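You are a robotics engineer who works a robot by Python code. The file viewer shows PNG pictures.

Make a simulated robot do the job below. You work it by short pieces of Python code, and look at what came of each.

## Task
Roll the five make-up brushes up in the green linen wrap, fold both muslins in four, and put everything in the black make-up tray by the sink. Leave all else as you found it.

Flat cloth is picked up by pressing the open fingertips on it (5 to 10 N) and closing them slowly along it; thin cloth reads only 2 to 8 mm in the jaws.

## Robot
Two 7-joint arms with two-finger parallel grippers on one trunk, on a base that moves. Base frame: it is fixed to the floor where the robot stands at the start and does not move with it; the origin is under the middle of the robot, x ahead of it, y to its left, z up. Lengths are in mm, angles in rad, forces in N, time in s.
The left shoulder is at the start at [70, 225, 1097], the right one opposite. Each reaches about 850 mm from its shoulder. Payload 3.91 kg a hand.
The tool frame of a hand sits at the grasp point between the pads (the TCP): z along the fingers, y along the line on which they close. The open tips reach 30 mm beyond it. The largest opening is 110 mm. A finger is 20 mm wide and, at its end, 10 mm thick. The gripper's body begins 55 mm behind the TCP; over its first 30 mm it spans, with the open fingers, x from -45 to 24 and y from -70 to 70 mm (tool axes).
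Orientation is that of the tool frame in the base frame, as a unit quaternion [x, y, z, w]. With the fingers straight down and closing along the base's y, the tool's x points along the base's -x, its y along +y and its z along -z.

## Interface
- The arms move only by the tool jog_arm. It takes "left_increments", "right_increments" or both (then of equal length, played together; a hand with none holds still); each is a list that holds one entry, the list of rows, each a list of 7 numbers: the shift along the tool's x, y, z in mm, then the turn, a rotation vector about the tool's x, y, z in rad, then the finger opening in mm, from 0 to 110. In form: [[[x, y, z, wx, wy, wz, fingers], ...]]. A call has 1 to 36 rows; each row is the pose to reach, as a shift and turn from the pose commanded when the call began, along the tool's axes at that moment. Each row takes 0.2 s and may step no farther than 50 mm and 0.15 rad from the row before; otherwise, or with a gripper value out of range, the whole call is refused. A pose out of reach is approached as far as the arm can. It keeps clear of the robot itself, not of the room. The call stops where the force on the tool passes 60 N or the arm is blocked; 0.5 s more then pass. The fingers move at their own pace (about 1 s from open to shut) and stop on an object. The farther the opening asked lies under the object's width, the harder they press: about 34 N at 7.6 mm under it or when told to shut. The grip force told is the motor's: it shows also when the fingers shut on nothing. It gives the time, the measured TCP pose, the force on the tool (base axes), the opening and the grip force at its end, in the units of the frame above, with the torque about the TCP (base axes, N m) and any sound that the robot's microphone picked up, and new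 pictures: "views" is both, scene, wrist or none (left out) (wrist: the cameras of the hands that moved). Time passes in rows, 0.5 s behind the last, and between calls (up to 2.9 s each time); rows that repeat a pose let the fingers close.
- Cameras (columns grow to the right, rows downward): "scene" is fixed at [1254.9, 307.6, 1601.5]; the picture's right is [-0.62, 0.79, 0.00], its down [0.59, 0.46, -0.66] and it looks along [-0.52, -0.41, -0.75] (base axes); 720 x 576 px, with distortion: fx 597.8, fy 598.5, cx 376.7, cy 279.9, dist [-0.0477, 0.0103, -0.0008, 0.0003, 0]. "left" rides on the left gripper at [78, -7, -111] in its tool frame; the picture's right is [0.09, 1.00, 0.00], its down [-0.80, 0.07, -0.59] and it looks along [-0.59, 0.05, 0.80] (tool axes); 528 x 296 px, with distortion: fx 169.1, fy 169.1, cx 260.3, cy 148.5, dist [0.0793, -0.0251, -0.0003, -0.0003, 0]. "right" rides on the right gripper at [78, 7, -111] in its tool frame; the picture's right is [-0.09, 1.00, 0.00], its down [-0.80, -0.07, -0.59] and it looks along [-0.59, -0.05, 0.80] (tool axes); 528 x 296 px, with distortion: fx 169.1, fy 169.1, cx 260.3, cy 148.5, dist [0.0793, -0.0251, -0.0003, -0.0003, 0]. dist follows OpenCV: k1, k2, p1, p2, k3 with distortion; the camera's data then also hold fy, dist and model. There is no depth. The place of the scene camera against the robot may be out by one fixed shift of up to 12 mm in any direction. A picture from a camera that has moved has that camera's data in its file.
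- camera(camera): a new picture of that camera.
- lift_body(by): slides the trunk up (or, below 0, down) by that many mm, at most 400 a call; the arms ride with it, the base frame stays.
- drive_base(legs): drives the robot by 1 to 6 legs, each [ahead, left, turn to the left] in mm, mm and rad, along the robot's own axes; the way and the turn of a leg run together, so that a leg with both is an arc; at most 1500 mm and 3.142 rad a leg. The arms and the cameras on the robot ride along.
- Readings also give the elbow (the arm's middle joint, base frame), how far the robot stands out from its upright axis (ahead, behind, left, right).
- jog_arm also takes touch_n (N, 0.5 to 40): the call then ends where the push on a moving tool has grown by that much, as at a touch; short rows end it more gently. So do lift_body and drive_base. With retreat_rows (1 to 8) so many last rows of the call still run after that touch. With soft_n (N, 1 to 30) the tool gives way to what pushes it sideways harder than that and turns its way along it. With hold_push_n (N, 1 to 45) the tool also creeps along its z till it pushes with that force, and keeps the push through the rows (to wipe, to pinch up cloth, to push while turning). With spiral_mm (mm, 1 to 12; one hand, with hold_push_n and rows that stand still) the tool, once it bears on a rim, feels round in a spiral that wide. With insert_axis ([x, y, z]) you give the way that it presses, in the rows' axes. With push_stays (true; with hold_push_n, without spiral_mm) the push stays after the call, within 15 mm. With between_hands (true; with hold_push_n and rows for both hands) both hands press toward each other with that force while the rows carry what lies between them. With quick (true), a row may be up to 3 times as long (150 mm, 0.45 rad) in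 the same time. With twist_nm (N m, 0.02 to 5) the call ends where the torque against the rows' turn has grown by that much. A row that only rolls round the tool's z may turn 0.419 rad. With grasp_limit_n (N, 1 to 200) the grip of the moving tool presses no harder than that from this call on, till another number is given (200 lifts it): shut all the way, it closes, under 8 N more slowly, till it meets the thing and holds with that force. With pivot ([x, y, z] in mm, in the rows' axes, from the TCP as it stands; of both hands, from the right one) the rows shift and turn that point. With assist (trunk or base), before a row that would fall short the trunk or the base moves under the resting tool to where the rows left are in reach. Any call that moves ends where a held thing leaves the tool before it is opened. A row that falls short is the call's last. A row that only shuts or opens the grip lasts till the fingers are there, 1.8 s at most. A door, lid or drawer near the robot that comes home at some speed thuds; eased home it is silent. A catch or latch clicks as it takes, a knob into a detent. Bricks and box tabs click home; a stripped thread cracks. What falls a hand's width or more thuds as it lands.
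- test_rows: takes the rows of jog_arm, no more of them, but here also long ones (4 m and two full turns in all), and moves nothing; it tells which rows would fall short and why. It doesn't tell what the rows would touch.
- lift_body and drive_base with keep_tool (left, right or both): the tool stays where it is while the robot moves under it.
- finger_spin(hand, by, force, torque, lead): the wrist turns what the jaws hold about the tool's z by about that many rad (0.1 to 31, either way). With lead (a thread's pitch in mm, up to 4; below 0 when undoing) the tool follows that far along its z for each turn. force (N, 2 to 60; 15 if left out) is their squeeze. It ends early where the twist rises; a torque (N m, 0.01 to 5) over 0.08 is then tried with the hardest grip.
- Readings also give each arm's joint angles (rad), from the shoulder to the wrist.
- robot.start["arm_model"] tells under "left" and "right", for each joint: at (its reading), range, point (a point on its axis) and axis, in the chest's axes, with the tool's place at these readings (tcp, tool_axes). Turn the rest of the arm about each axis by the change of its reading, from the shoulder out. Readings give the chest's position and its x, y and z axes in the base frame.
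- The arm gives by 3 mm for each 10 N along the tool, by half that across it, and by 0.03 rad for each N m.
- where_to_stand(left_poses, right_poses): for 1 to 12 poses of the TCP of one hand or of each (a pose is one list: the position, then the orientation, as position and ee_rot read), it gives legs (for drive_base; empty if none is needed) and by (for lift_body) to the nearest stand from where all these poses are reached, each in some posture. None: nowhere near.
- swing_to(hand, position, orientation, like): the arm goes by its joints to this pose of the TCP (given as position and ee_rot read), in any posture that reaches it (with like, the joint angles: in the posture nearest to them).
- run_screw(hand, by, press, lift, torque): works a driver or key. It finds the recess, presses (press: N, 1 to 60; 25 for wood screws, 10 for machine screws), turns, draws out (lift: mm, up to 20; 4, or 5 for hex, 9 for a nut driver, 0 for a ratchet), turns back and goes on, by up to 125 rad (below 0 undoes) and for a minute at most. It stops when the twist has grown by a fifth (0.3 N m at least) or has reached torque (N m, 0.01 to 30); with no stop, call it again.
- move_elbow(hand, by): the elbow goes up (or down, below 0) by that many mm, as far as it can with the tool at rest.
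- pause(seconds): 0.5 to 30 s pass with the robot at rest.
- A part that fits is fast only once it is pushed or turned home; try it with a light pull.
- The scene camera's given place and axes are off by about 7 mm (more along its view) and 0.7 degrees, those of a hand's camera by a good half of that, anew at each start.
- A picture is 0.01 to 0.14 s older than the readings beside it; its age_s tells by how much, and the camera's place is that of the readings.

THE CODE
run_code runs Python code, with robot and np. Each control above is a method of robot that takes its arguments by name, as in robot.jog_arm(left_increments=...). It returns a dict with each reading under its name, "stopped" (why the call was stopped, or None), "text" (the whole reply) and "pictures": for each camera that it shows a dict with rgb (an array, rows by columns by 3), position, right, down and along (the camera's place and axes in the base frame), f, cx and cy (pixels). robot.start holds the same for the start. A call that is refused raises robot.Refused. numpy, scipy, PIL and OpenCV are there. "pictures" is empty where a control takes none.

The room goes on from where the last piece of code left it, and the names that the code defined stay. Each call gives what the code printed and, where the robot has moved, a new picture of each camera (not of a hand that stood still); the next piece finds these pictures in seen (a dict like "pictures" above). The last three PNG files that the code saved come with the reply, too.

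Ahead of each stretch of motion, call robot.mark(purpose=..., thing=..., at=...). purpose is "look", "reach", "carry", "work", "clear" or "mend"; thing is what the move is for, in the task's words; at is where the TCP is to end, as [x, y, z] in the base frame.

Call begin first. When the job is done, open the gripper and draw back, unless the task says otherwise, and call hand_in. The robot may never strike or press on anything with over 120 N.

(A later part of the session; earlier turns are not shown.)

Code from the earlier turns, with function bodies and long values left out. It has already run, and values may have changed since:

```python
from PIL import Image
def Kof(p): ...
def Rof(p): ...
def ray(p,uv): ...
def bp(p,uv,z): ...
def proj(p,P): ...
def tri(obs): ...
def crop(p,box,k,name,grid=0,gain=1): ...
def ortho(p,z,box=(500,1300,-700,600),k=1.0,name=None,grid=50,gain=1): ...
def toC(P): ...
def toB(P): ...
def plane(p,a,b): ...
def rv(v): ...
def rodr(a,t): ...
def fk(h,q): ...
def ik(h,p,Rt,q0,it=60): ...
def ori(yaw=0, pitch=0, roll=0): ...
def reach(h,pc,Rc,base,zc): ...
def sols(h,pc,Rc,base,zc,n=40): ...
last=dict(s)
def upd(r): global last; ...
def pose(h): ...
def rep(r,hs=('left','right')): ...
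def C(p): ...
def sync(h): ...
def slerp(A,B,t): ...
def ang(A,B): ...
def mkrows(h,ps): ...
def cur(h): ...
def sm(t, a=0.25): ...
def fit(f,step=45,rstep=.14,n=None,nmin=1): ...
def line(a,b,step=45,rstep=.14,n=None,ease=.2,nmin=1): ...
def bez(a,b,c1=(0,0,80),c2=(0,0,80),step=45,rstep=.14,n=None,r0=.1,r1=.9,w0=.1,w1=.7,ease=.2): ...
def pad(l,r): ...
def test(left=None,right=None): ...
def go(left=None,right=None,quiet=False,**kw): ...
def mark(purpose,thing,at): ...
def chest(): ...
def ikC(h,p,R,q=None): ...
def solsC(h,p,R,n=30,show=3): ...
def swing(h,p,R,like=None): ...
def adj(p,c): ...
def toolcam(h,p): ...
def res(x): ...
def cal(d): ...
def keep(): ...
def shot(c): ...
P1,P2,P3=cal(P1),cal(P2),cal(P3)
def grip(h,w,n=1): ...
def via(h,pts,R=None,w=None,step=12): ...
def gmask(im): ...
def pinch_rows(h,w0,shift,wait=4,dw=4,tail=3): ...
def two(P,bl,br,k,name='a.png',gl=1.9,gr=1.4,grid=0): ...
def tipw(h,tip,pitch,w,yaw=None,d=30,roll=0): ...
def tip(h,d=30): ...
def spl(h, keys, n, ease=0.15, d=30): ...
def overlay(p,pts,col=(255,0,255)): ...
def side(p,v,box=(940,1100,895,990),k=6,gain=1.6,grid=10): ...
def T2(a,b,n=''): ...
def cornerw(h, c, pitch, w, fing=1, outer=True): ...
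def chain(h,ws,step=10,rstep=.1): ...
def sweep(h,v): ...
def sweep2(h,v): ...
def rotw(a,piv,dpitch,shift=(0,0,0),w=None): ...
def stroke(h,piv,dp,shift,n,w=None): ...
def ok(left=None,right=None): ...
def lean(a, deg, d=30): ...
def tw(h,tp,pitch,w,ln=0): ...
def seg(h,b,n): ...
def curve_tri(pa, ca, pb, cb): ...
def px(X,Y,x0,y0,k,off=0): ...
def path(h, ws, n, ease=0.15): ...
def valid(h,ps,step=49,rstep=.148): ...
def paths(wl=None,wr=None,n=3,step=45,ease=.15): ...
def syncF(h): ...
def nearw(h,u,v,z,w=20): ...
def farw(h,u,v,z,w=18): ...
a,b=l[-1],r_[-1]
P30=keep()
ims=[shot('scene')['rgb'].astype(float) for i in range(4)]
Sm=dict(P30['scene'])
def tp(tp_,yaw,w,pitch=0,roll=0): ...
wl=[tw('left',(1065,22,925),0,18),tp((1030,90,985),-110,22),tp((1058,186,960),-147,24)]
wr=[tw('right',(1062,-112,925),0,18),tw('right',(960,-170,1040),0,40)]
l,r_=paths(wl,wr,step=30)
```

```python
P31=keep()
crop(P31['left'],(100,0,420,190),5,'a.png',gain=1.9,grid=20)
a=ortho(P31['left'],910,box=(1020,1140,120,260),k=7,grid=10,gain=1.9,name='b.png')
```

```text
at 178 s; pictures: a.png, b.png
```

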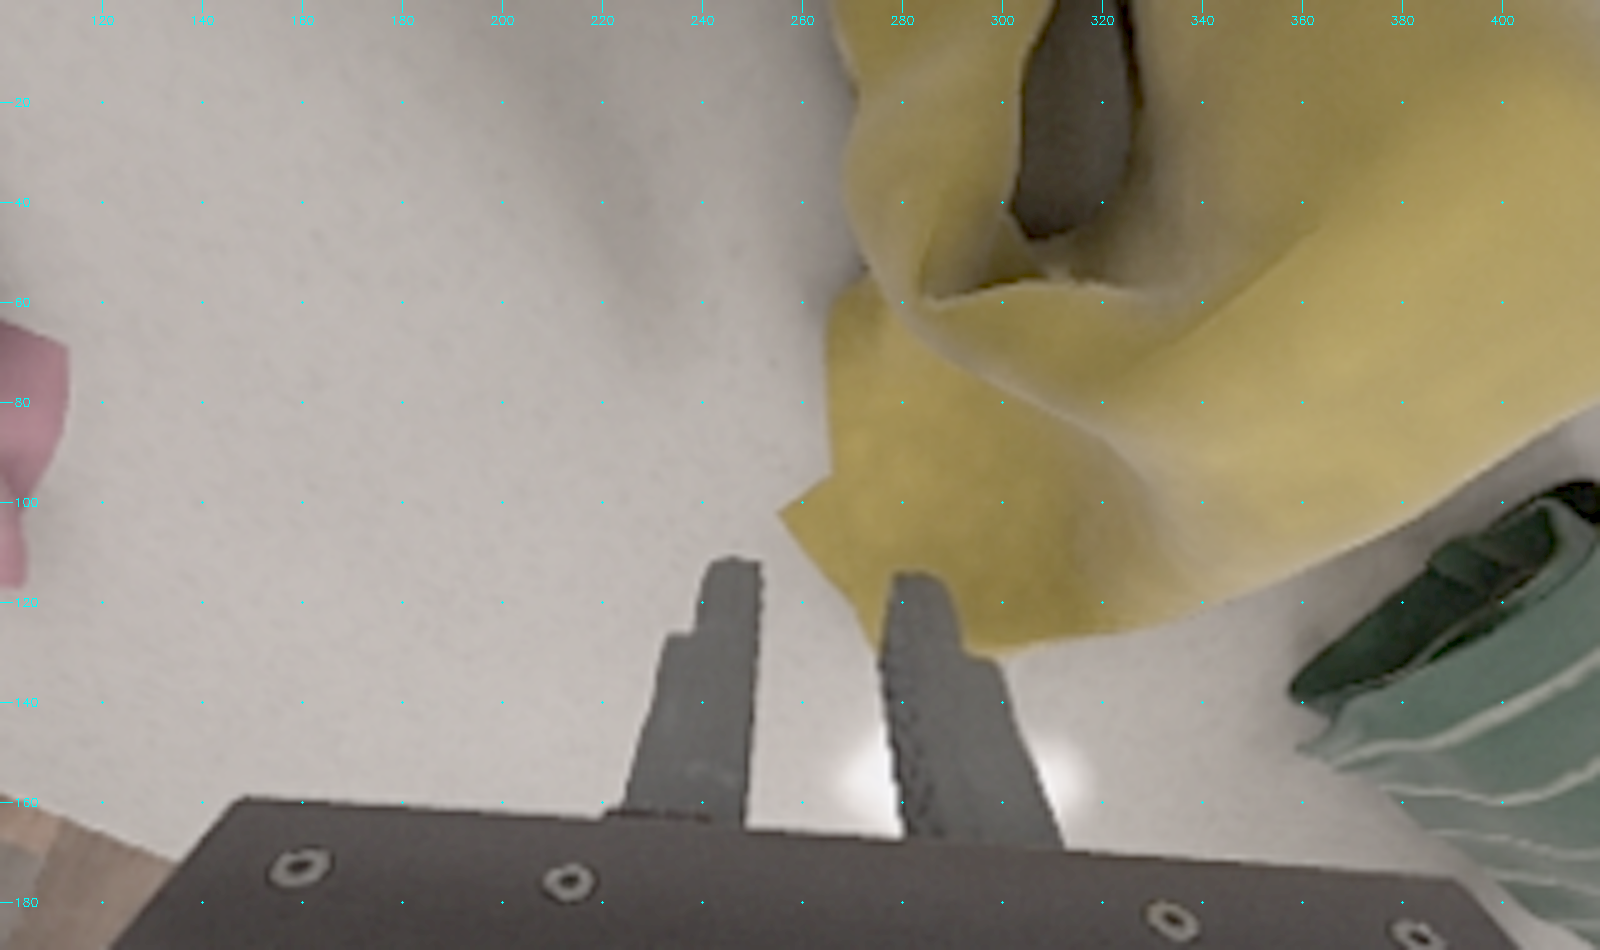

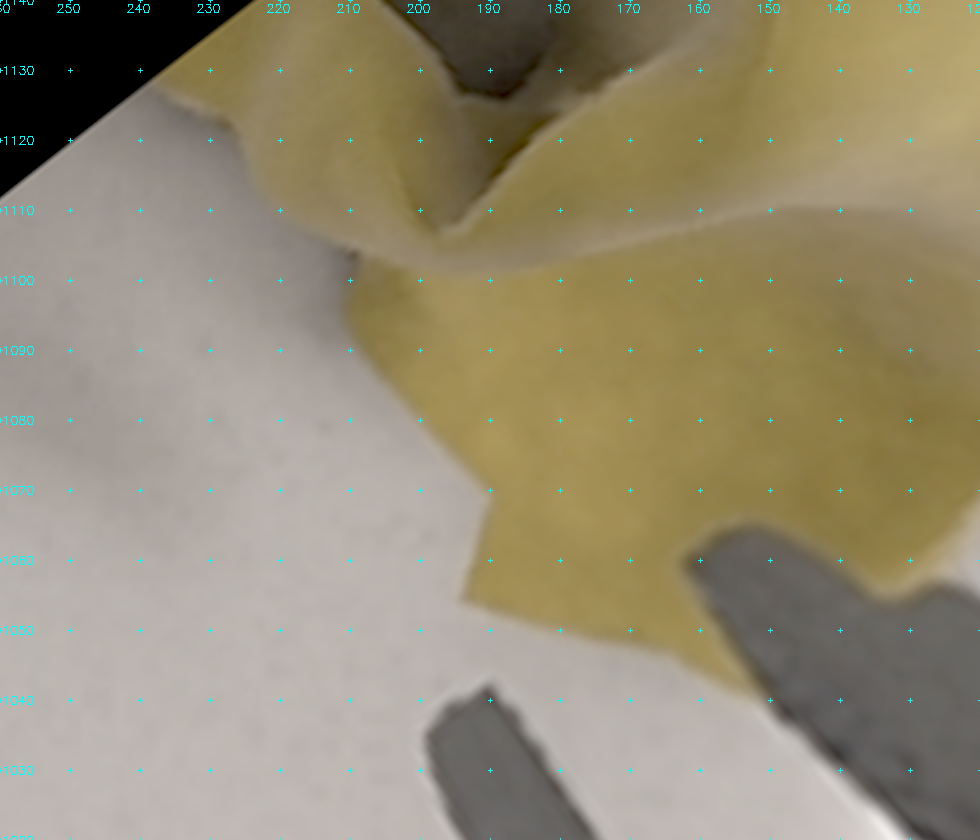

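```python
sync('left')
Y1=np.array([1054,193.8]);nn=np.array([.74,-.67])
c=Y1+nn*(-.5-11)
mark('work','yellow muslin',(*c,941))
l,_=paths([tp((*(c+[2,-2]),935),-136,22),tp((*c,913),-132,22)],None,step=16)
r=go(l)
d=np.array([-.45,.89])*38
l=[tp((*c,913),-132,22)]*3+[tp((*(c+d*sm(i/7)),913),-132,22) for i in range(1,8)]
r=go(l,hold_push_n=5);syncF('left')
c2=c+d+nn*24
l,_=paths([tp((*(c+d+nn*4),921),-132,22),tp((*c2,922),-140,22)],None,step=12)
r=go(l)
```

```text
t 179.7 stopped None
  left [1045.5  200.   944. ] z [-0.  0. -1.] x [0.67 0.75 0.  ] F [-1.   0.7 -0.4] w 22.2 gf 0.1 q [ 1.95  0.96 -2.23  1.77 -1.19  0.14  0.04]
t 182.1 stopped None
  left [1029.   233.3  941. ] z [ 0. -0. -1.] x [0.67 0.75 0.  ] F [ 0.6 -1.2  5. ] w 22.4 gf 0.2 q [ 1.97  1.08 -2.26  1.8  -1.21  0.11 -0.06]
t 183.3 stopped None
  left [1045.   219.9  951. ] z [-0.    0.01 -1.  ] x [0.77 0.64 0.  ] F [-1.6  1.4 -0.1] w 22.2 gf 0.1 q [ 1.97  1.01 -2.24  1.76 -1.22  0.14 -0.17]
at 183 s; pictures: scene, left
```

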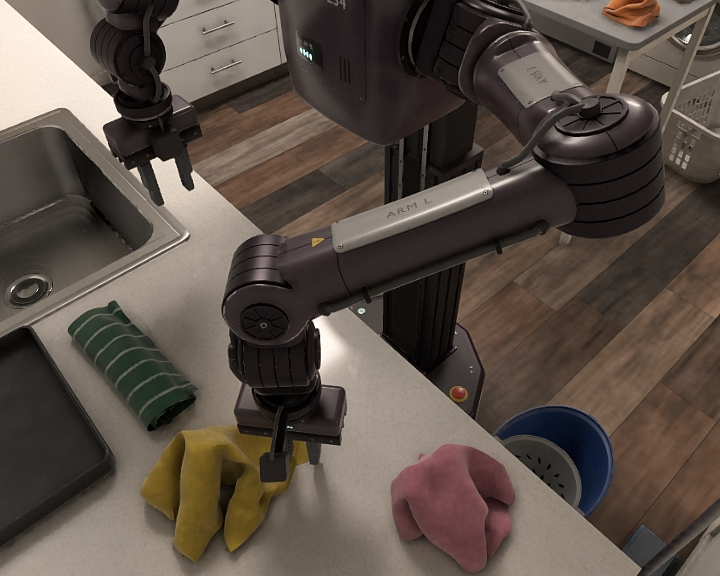

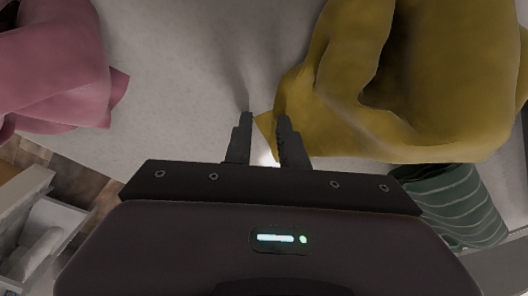

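```python
P32=keep()
crop(P32['left'],(180,20,400,180),6,'a.png',gain=1.9,grid=20)
a=ortho(P32['left'],910,box=(1010,1130,130,270),k=7,grid=10,gain=1.9,name='b.png')
```

```text
at 183 s; pictures: a.png, b.png
```

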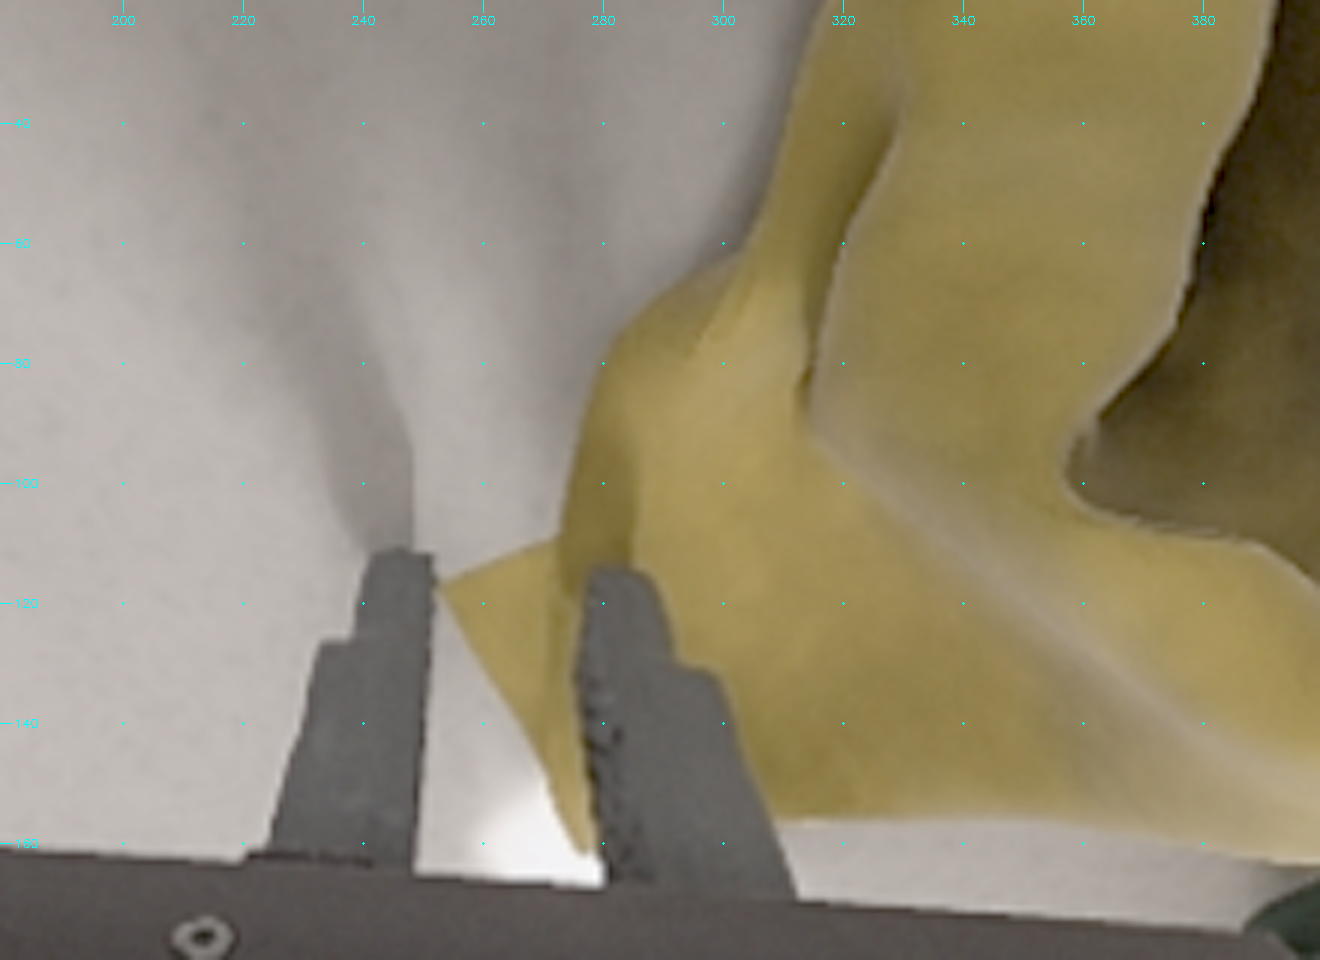

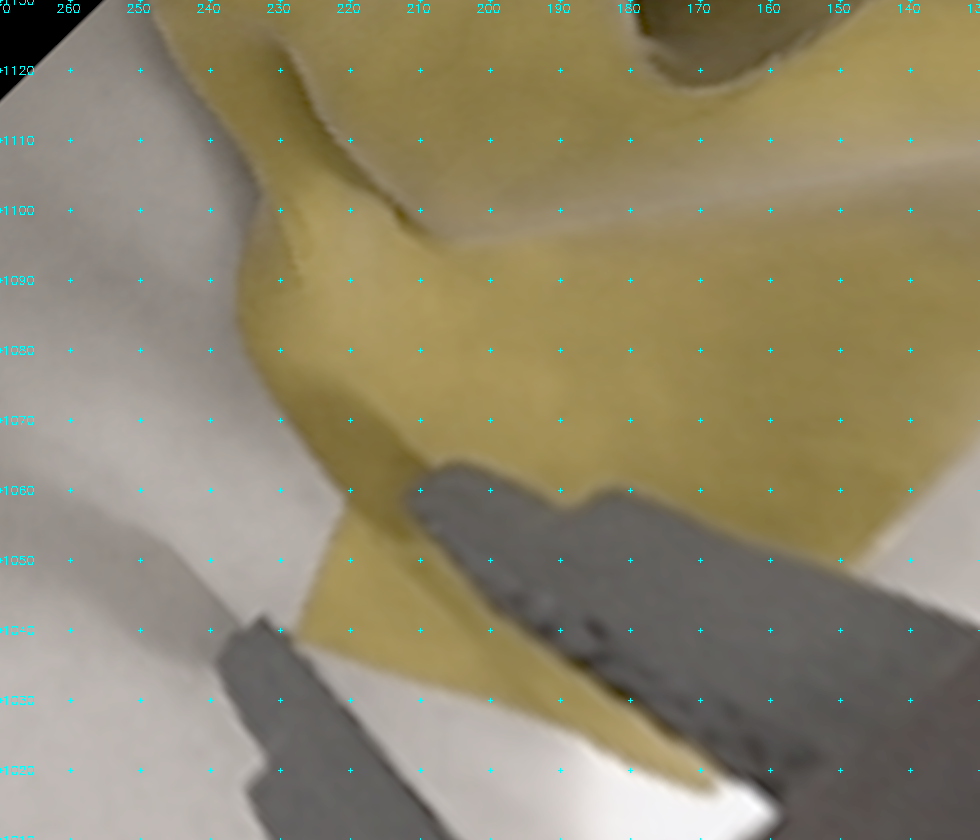

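```python
sync('left')
def tiltx(a,deg):
    p,R,w=a;t=p+30*R[:,2];R2=R@rv([np.radians(deg),0,0]);return (t-30*R2[:,2],R2,w)
Y1=np.array([1038.5,227.5]);yw=-138;nn=np.array([-np.sin(np.radians(yw)),np.cos(np.radians(yw))])
c=Y1+nn*5.5
a=tiltx(tp((*c,912.5),yw,0),-3);print(a[1][:,1])
mark('work','yellow muslin',a[0])
r=go([tiltx(tp((*c,919),yw,0),-3)]*2+[a])
l=[a]*3+[tiltx(tp((*(c+nn*w/2),912.5),yw,w),-3+w/16) for w in (6,12,17,22)]
r=go(l,hold_push_n=4);syncF('left')
```

```text
[ 0.67 -0.74  0.05]
t 184.4 stopped None
  left [1041.5  224.6  942. ] z [ 0.03 -0.04 -1.  ] x [ 0.74  0.67 -0.  ] F [-0.5  0.   0.1] w 10.1 gf 0.3 q [ 1.96  1.08 -2.24  1.78 -1.17  0.12 -0.17]
t 186.3 stopped None
  left [1049.   215.6  941.5] z [ 0.02 -0.02 -1.  ] x [ 0.74  0.67 -0.  ] F [-1.6  2.3  2.8] w 22.2 gf 0.1 q [ 1.94  1.02 -2.22  1.75 -1.18  0.13 -0.14]
at 186 s; pictures: scene, left
```

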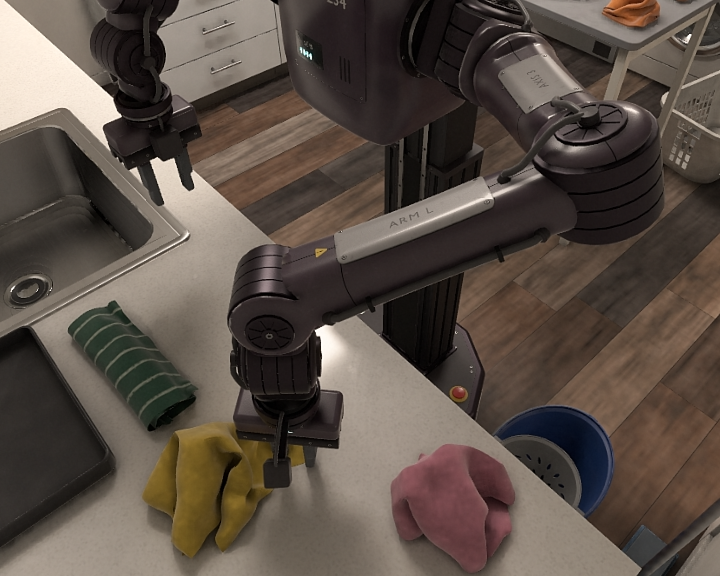

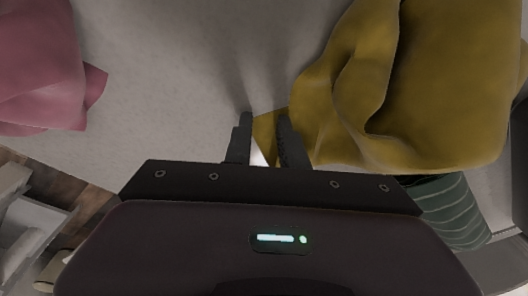

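```python
P33=keep()
crop(P33['left'],(210,60,350,180),8,'a.png',gain=2.1,grid=20)
crop(P33['scene'],(230,400,350,500),8,'b.png',gain=1.7,grid=20)
```

```text
at 186 s; pictures: a.png, b.png
```

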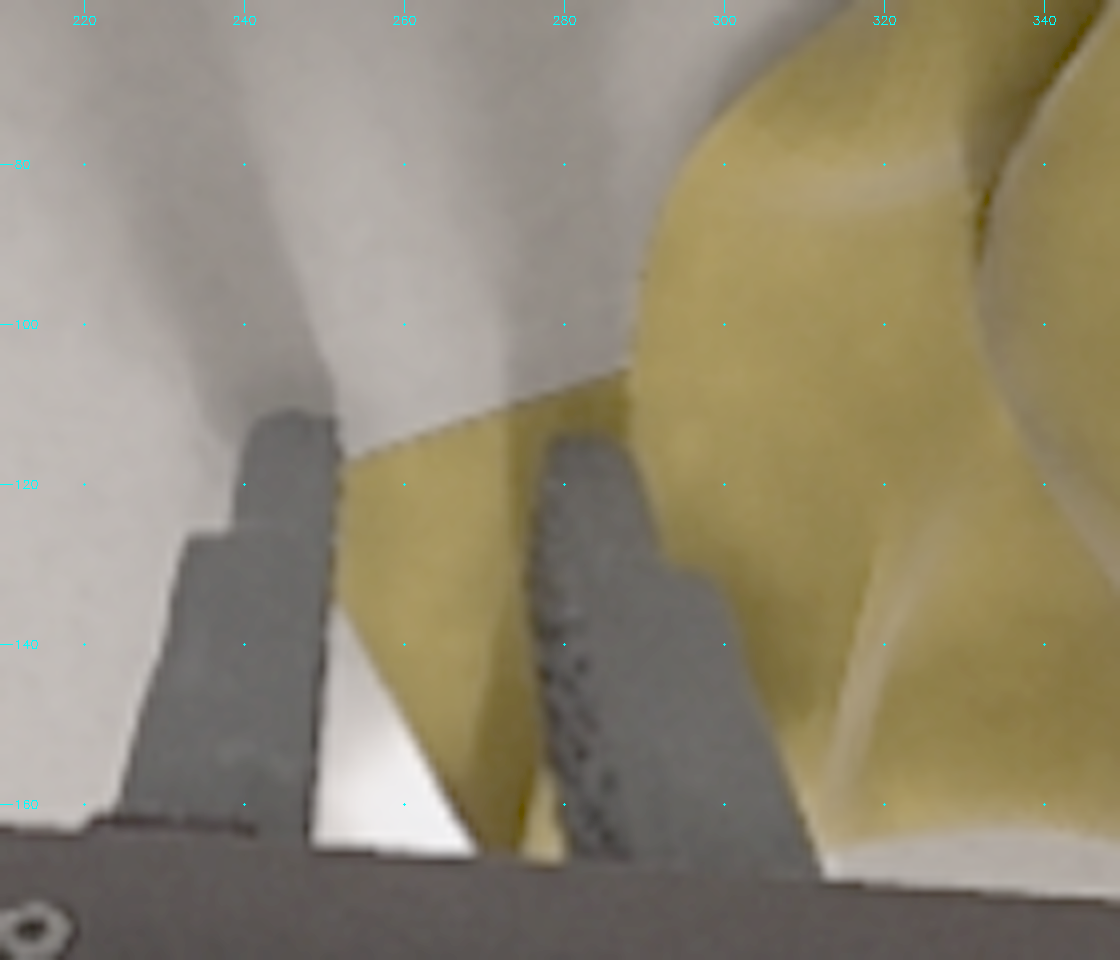

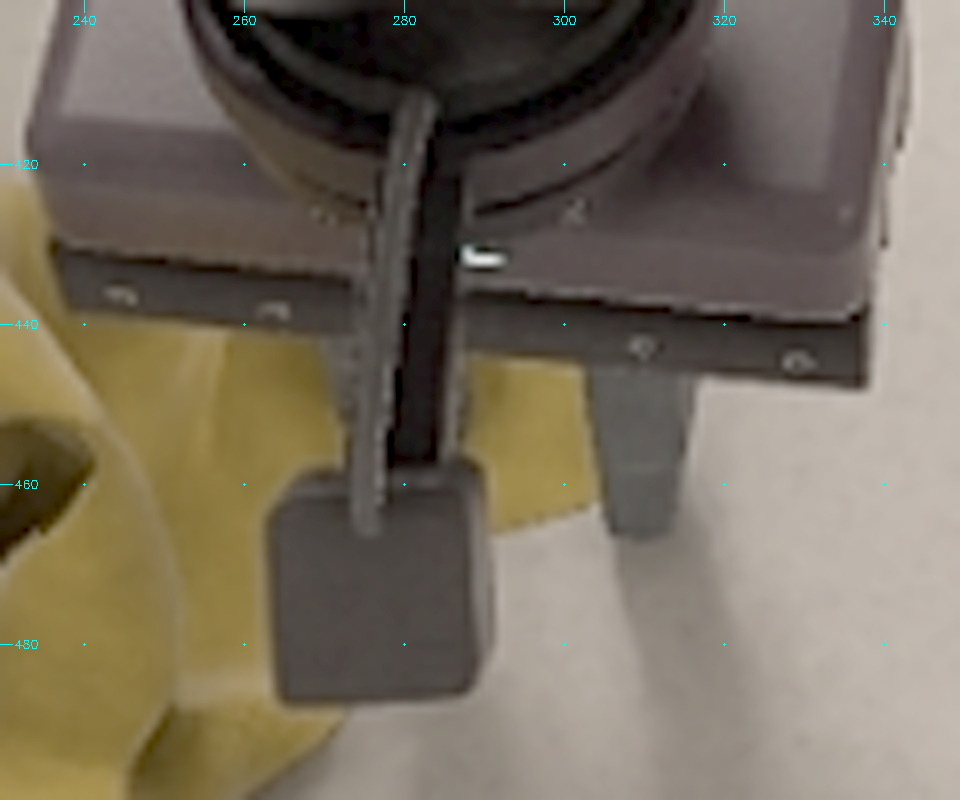

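```python
print(pose('left'), pose('right'))
```

```text
(array([1048.95,  215.58,  941.5 ]), array([[ 0.74,  0.67,  0.02],
       [ 0.67, -0.74, -0.02],
       [-0.  ,  0.03, -1.  ]])) (array([ 959.72, -169.34, 1070.2 ]), array([[ 0., -1.,  0.],
       [-1., -0., -0.],
       [ 0., -0., -1.]]))
at 186 s; pictures: none, as the robot has not moved
```

```python
P34={c:shot(c) for c in ['scene','left','right']}
ortho(P34['scene'],909,box=(830,1450,-260,560),k=1.5,name='a.png',gain=1.2)
crop(P34['left'],(0,0,528,296),2.4,'b.png',gain=1.6)
crop(P34['scene'],(0,0,720,576),1.6,'c.png')
print(last['text'])
```

```text
time: 186.3
left_position: [1070.3, 35.2, 941.5]
left_ee_rot: [0.96, 0.278, 0.002, 0.014]
left_contact_force: [-1.2, 2.5, 2.8]
left_torque: [-0.27, -0.22, -0.02]
left_grip_width: 22.2
left_finger_force: 0.1
left_joint angles: [1.937, 1.016, -2.222, 1.749, -1.178, 0.133, -0.14]
left_elbow: [857.0, 217.0, 1306.0]
right_position: [917.3, -329.1, 1070.2]
right_ee_rot: [-0.645, 0.764, -0.001, 0.0]
right_contact_force: [1.0, -0.7, 1.0]
right_torque: [0.14, 0.48, 0.12]
right_grip_width: 38.7
right_finger_force: 0.0
right_joint angles: [2.248, 0.393, -2.005, 2.079, -1.133, 0.464, 1.651]
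right_elbow: [783.0, -577.0, 1427.0]
left joints allow a turn about the tool's z of: [2.967, -3.142]
trunk travel left (down, up): [-750.0, 190.0]
robot x, y, heading: [544.9, -205.4, -0.169]
stands out: [550.0, 260.0, 550.0, 390.0]
chest position: [550.6, -207.6, 1255.6]
chest axes: [[0.9854, -0.1703, -0.0036], [0.1703, 0.9854, -0.0011], [0.0037, 0.0005, 1.0]]
at 187 s; pictures: a.png, b.png, c.png
```

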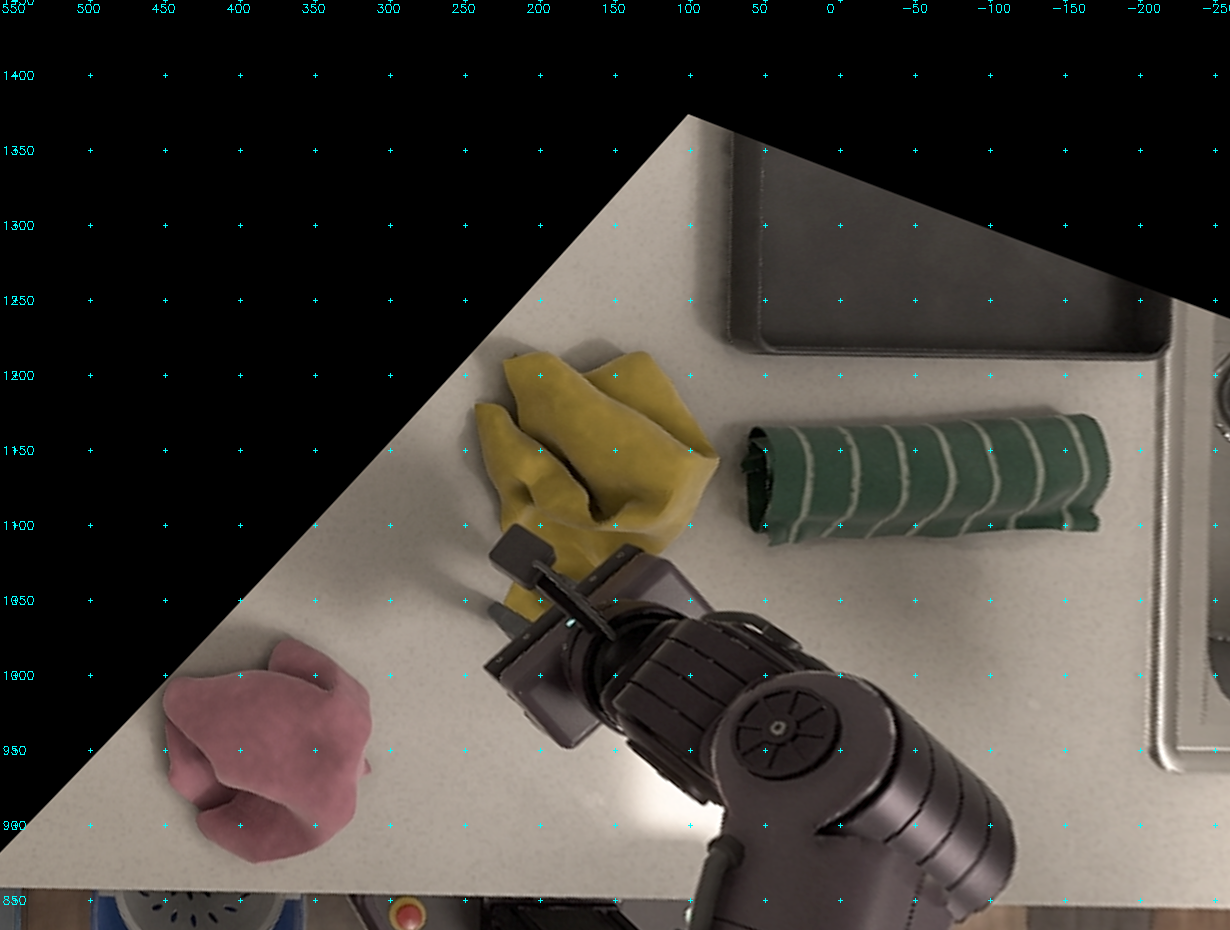

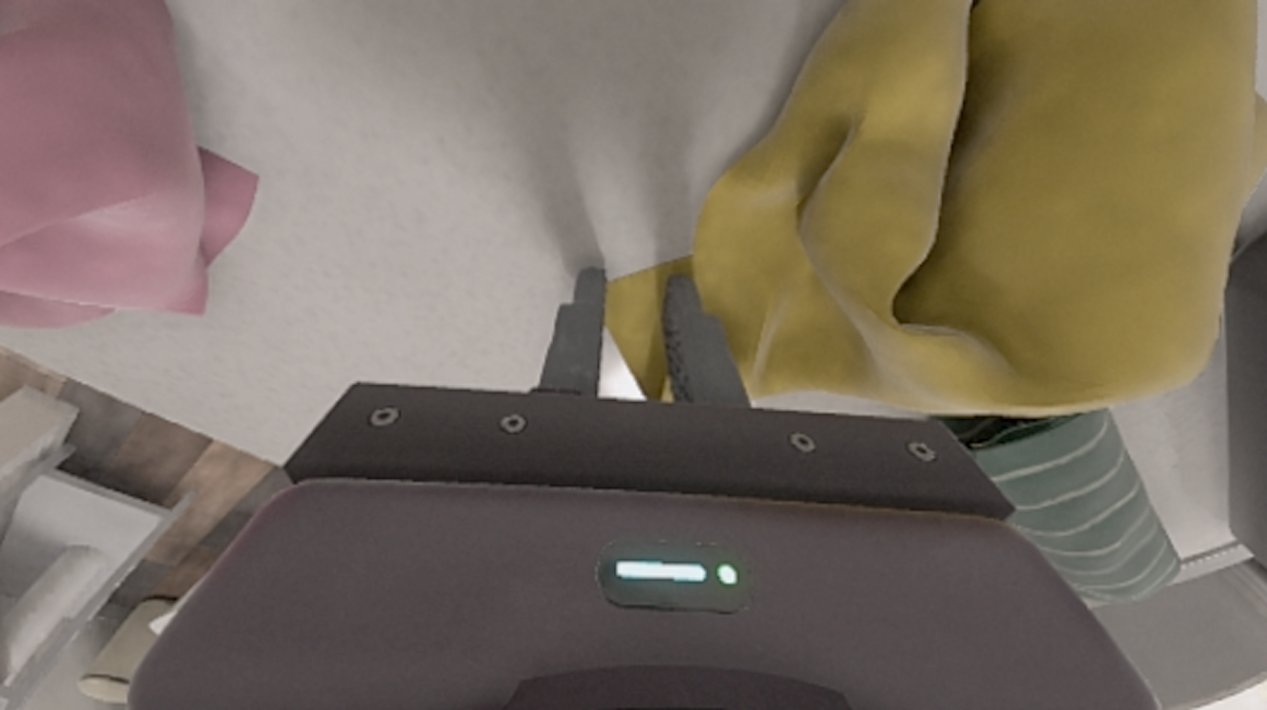

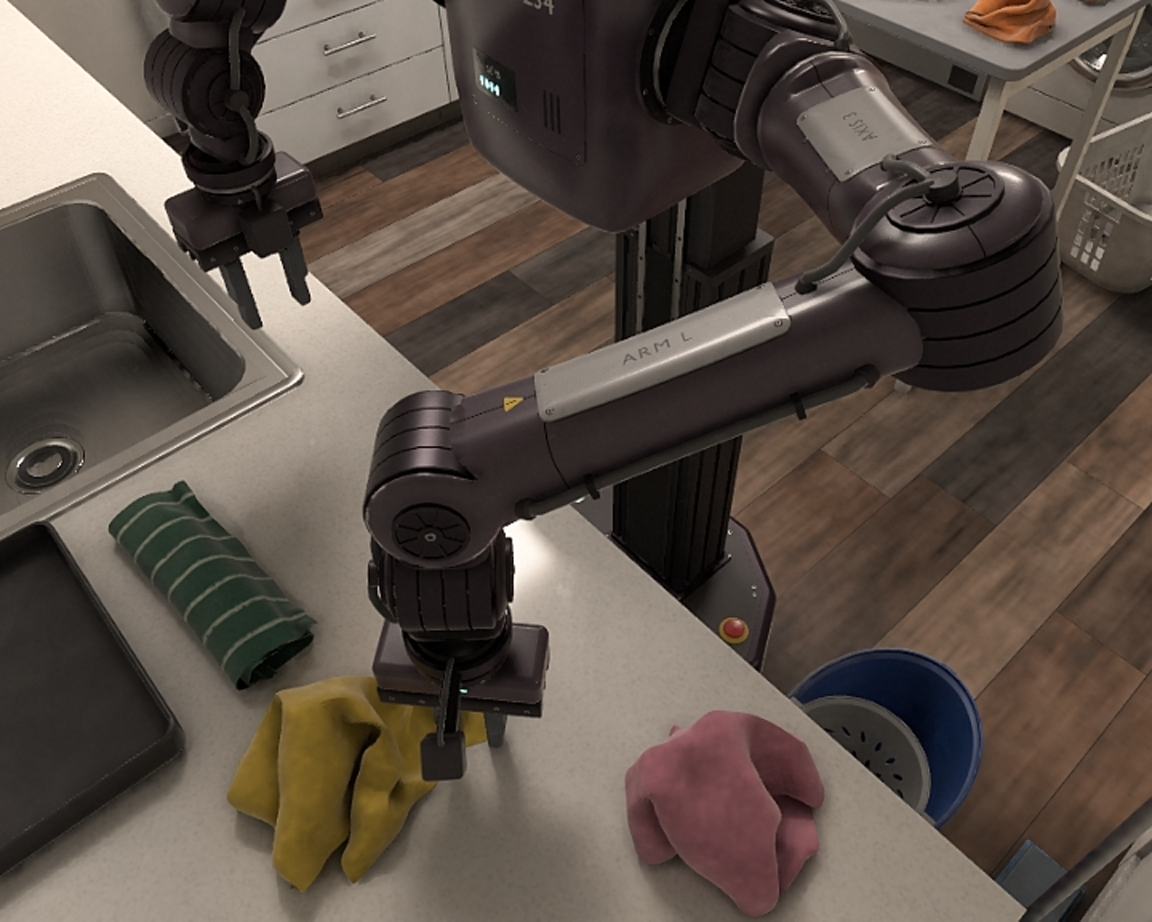

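```python
p,R,w=cur('left');print(p,R.round(3),w)
R0=ori(-138)
print(ang(R,R0))
y=R0[:,1]
t=p+30*R[:,2]
p0=t-30*R0[:,2]
rows=[(p0,R0,22)]*3
n=6
for i in range(1,n+1): rows.append((p0+y*7*i/n,R0,22*(1-i/n)))
rows+=[rows[-1]]*2
mark('work','yellow muslin corner',rows[-1][0])
if ok(rows):
    r=go(rows,hold_push_n=6,grasp_limit_n=25); syncF('left')
```

```text
[1049.2   215.23  940.65] [[ 0.74  0.67  0.02]
 [ 0.67 -0.74 -0.02]
 [-0.    0.03 -1.  ]] 22
0.028303119036792047
t 189.3 stopped None
  left [1054.7  209.3  941.2] z [ 0. -0. -1.] x [ 0.74  0.67 -0.  ] F [-0.7  0.8  4.6] w 1.6 gf 20.5 q [ 1.92  0.96 -2.21  1.72 -1.19  0.14 -0.12]
at 189 s; pictures: scene, left
```

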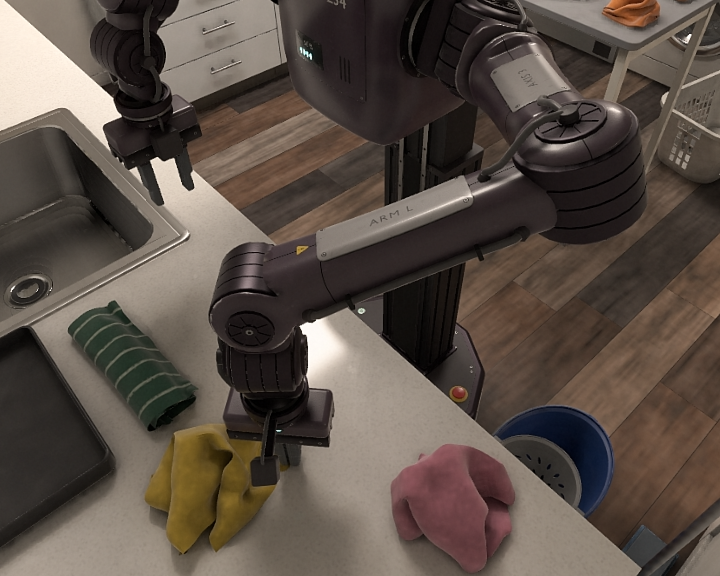

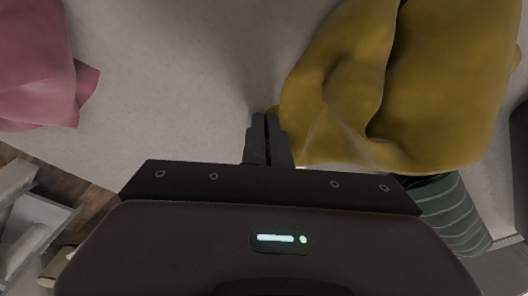

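```python
P35=keep()
ws=[tp((1065,200,960),-138,0),tp((1060,180,1090),-138,0),tp((1000,130,1250),-138,0)]
l,_=paths(ws,None,n=8,step=40)
print(len(l))
mark('work','yellow muslin: lift by a corner to hang it out',l[-1][0])
if ok(l): r=go(l)
```

```text
11
t 192.6 stopped None
  left [ 998.9  129.5 1278.6] z [-0.  0. -1.] x [0.74 0.67 0.  ] F [-1.  -0.5  0.4] w 1.6 gf 21.1 q [ 2.91  0.53 -2.48  1.78 -1.47  1.   -0.07]
at 193 s; pictures: scene, left
```

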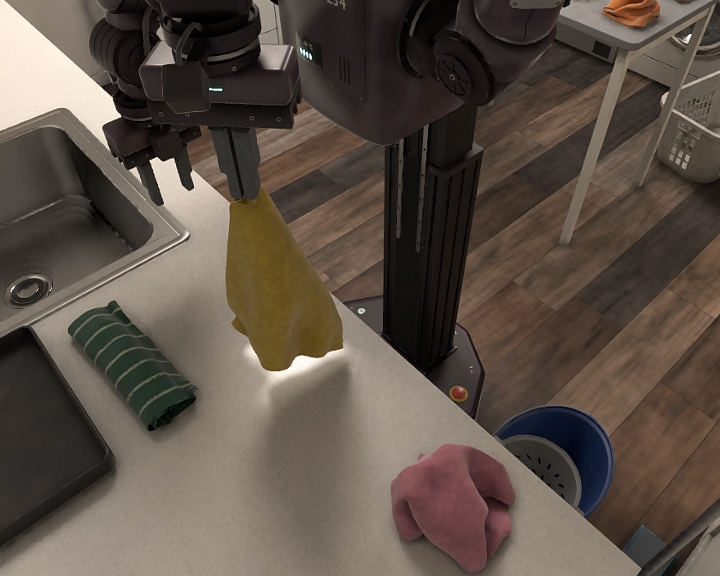

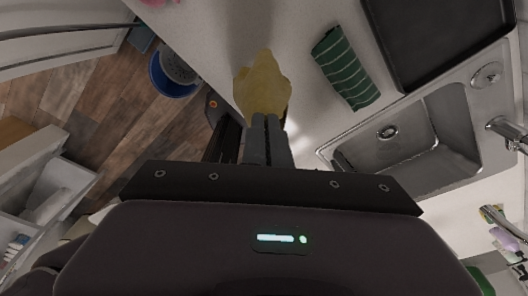

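```python
P36=keep()
P36b={c:shot(c) for c in ['scene','left','right']}
crop(P36b['scene'],(190,160,380,400),5,'a.png',gain=1.4,grid=20)
crop(P36b['left'],(210,30,320,140),8,'b.png',gain=1.6,grid=10)
crop(P36b['right'],(0,0,528,296),2.4,'c.png',gain=1.4)
print(P36b['scene']['position'])
```

```text
[1194.8   512.81 1594.01]
at 196 s; pictures: a.png, b.png, c.png
```

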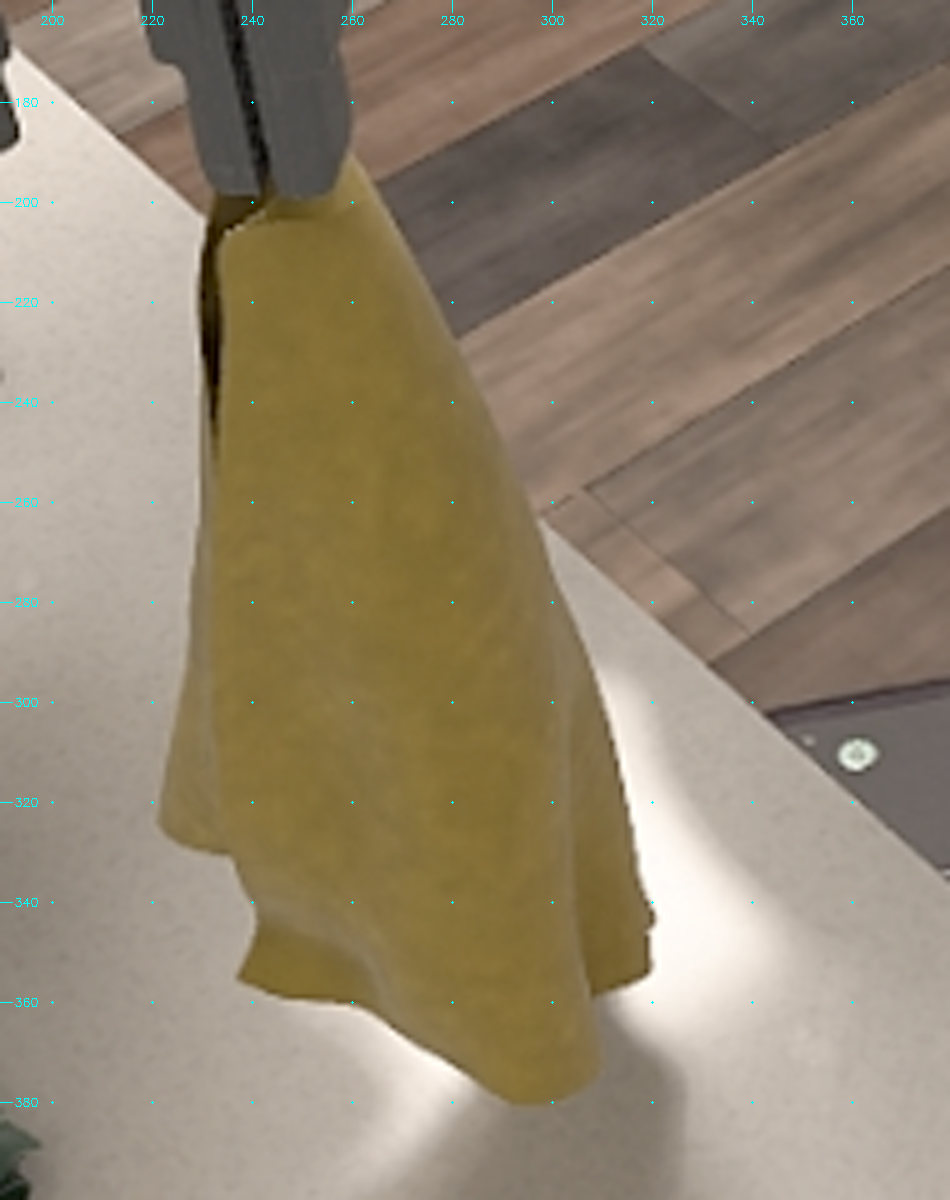

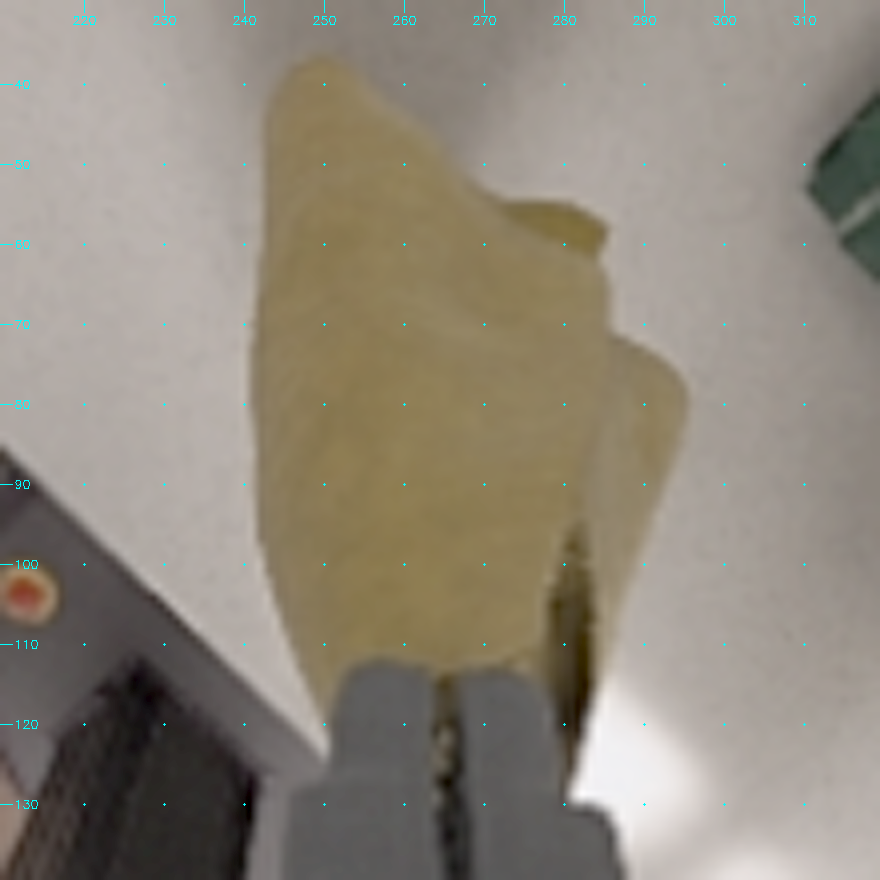

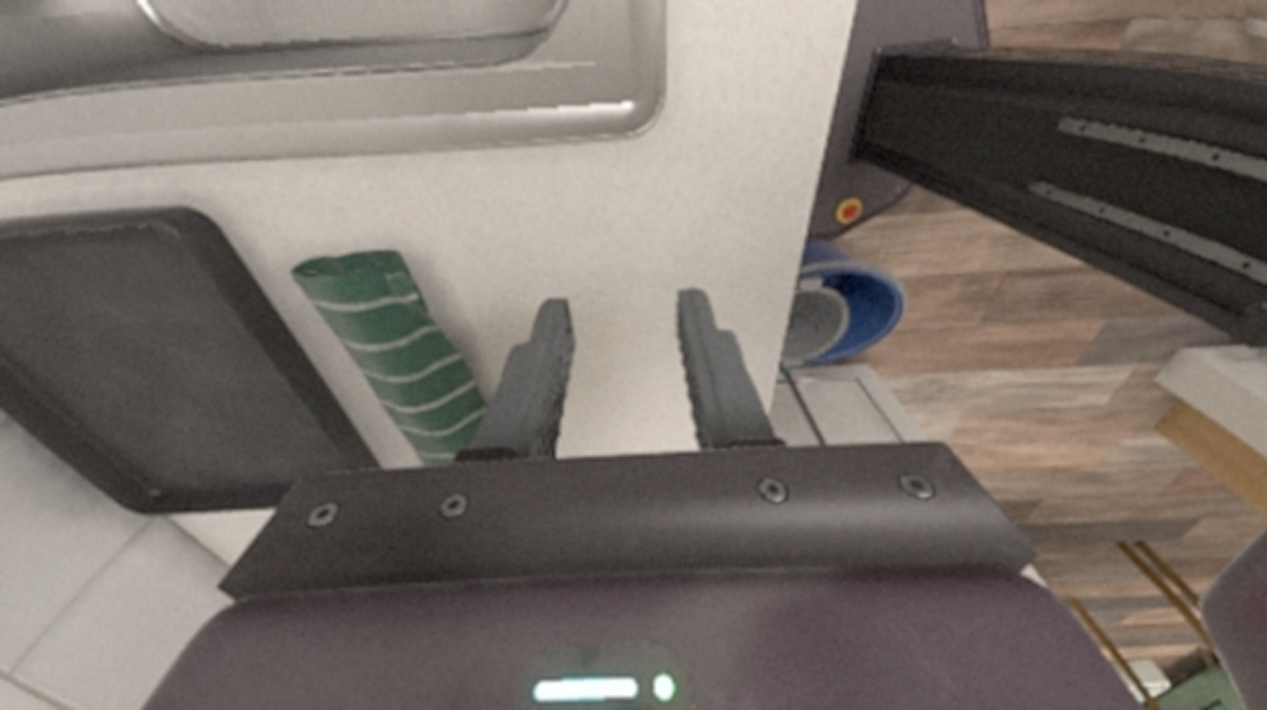

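```python
P37={c:shot(c) for c in ['scene','left']}
crop(P37['scene'],(190,160,380,400),4,'_a.png',gain=1.4,grid=20)
crop(P37['left'],(210,20,320,140),8,'_b.png',gain=1.6,grid=10)
a=np.array(Image.open('_a.png'));b=np.array(Image.open('_b.png'));import os;os.remove('_a.png');os.remove('_b.png')
Image.fromarray(np.hstack([a,b])).save('a.png')
S,Lc=P36b['scene'],P36b['left']
for s_,l_ in [((297,380),(250,37)),((237,355),(285.5,58)),((222,325),(295,78))]:
    print(tri([(S,s_),(Lc,l_)]))
```

```text
(array([1014.61,  181.76, 1008.12]), [array([-2.4,  0.8]), array([-1.4,  0.6])])
(array([1044.36,  110.33, 1013.31]), [array([-0.5,  0. ]), array([-0.3,  0.1])])
(array([1036.92,   72.53, 1028.25]), [array([-0.6,  0. ]), array([-0.4,  0.1])])
at 198 s; pictures: a.png
```

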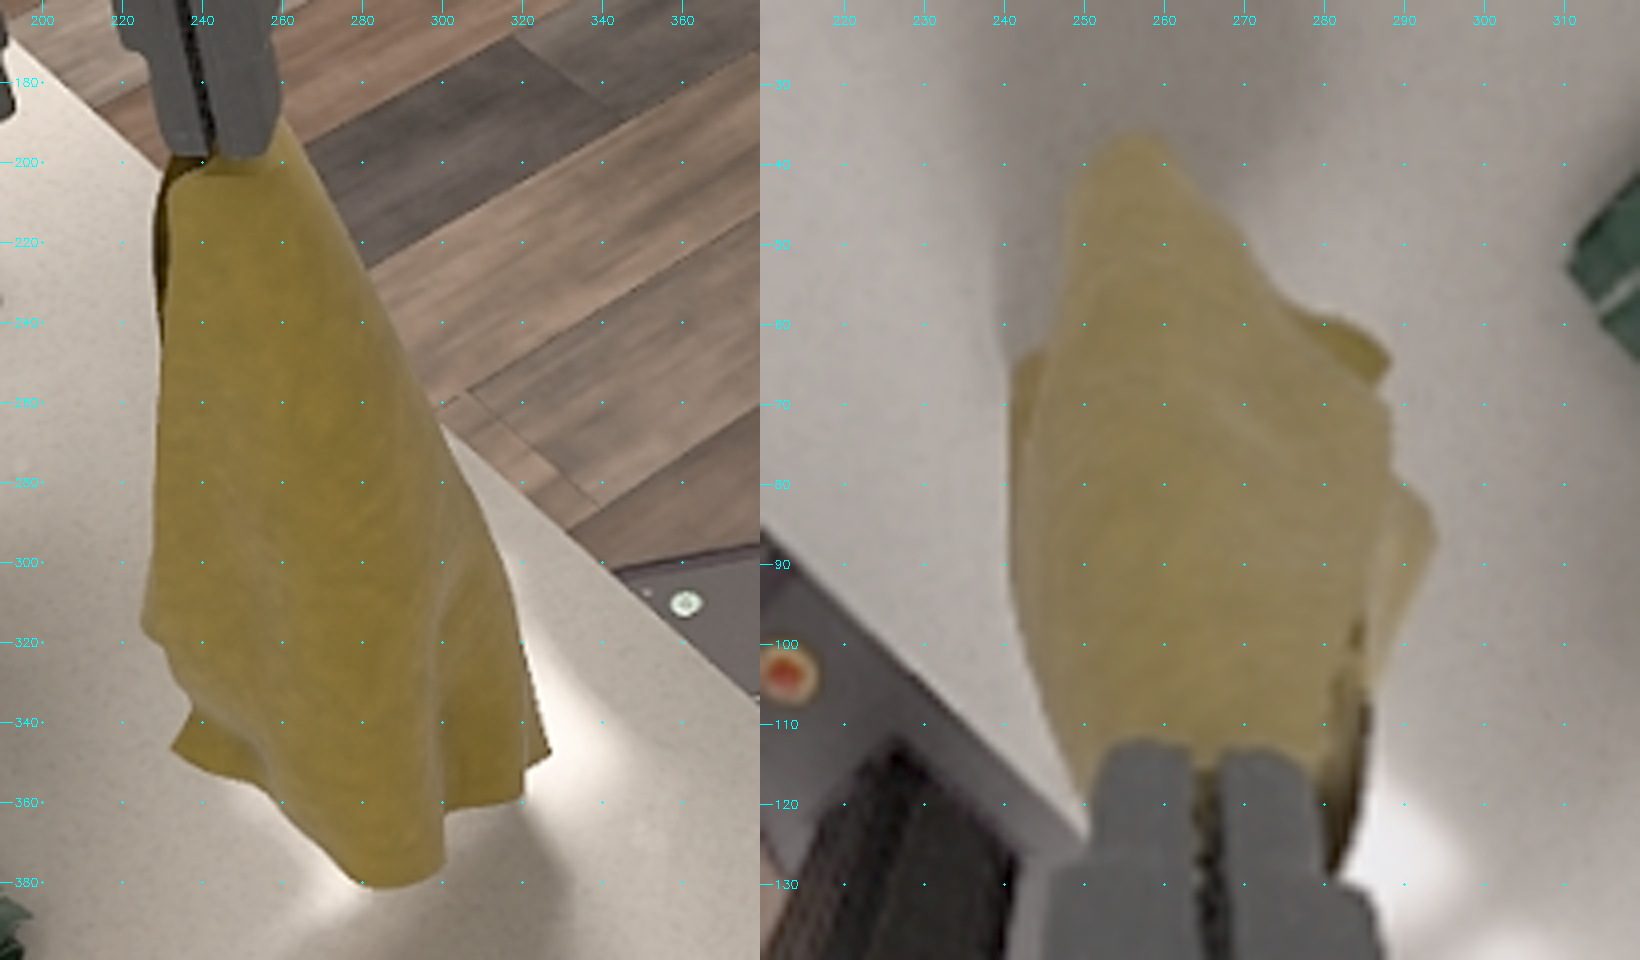

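```python
for roll in (50,60,75,90):
    b=tp((990,-10,1025),90,40,0,roll)
    rr=line(cur('right'),b,step=40)
    print(roll,len(rr),ok(None,rr), b[1].round(2).tolist())
```

```text
50 8 True [[-0.0, -1.0, 0.0], [-0.64, 0.0, 0.77], [-0.77, 0.0, -0.64]]
60 10 True [[-0.0, -1.0, 0.0], [-0.5, 0.0, 0.87], [-0.87, 0.0, -0.5]]
75 12 True [[-0.0, -1.0, 0.0], [-0.26, 0.0, 0.97], [-0.97, 0.0, -0.26]]
90 15 True [[-0.0, -1.0, 0.0], [-0.0, 0.0, 1.0], [-1.0, 0.0, -0.0]]
(h, p, R, q=None)
at 201 s; pictures: scene
```

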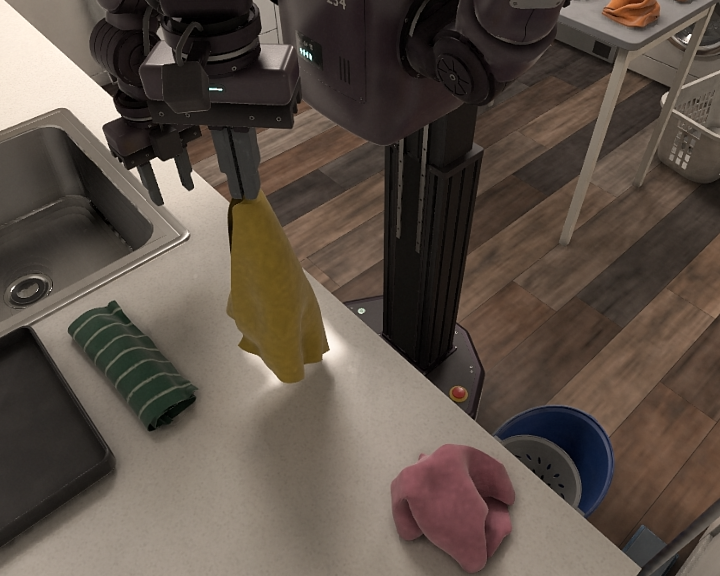

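```python
b=tp((1000,10,1025),90,36,0,65)
rr=line(cur('right'),b,step=40)
mark('reach','yellow muslin: second corner',b[0])
if ok(None,rr): r=go(None,rr)
```

```text
t 204.2 stopped None
  right [ 999.9  -17.7 1038.1] z [-0.    0.91 -0.42] x [-0.   -0.42 -0.91] F [ 1.2 -2.3  0.9] w 35.8 gf 0.1 q [ 1.58  0.66 -1.93  1.95 -0.14  0.22  1.32]
at 204 s; pictures: scene, right
```

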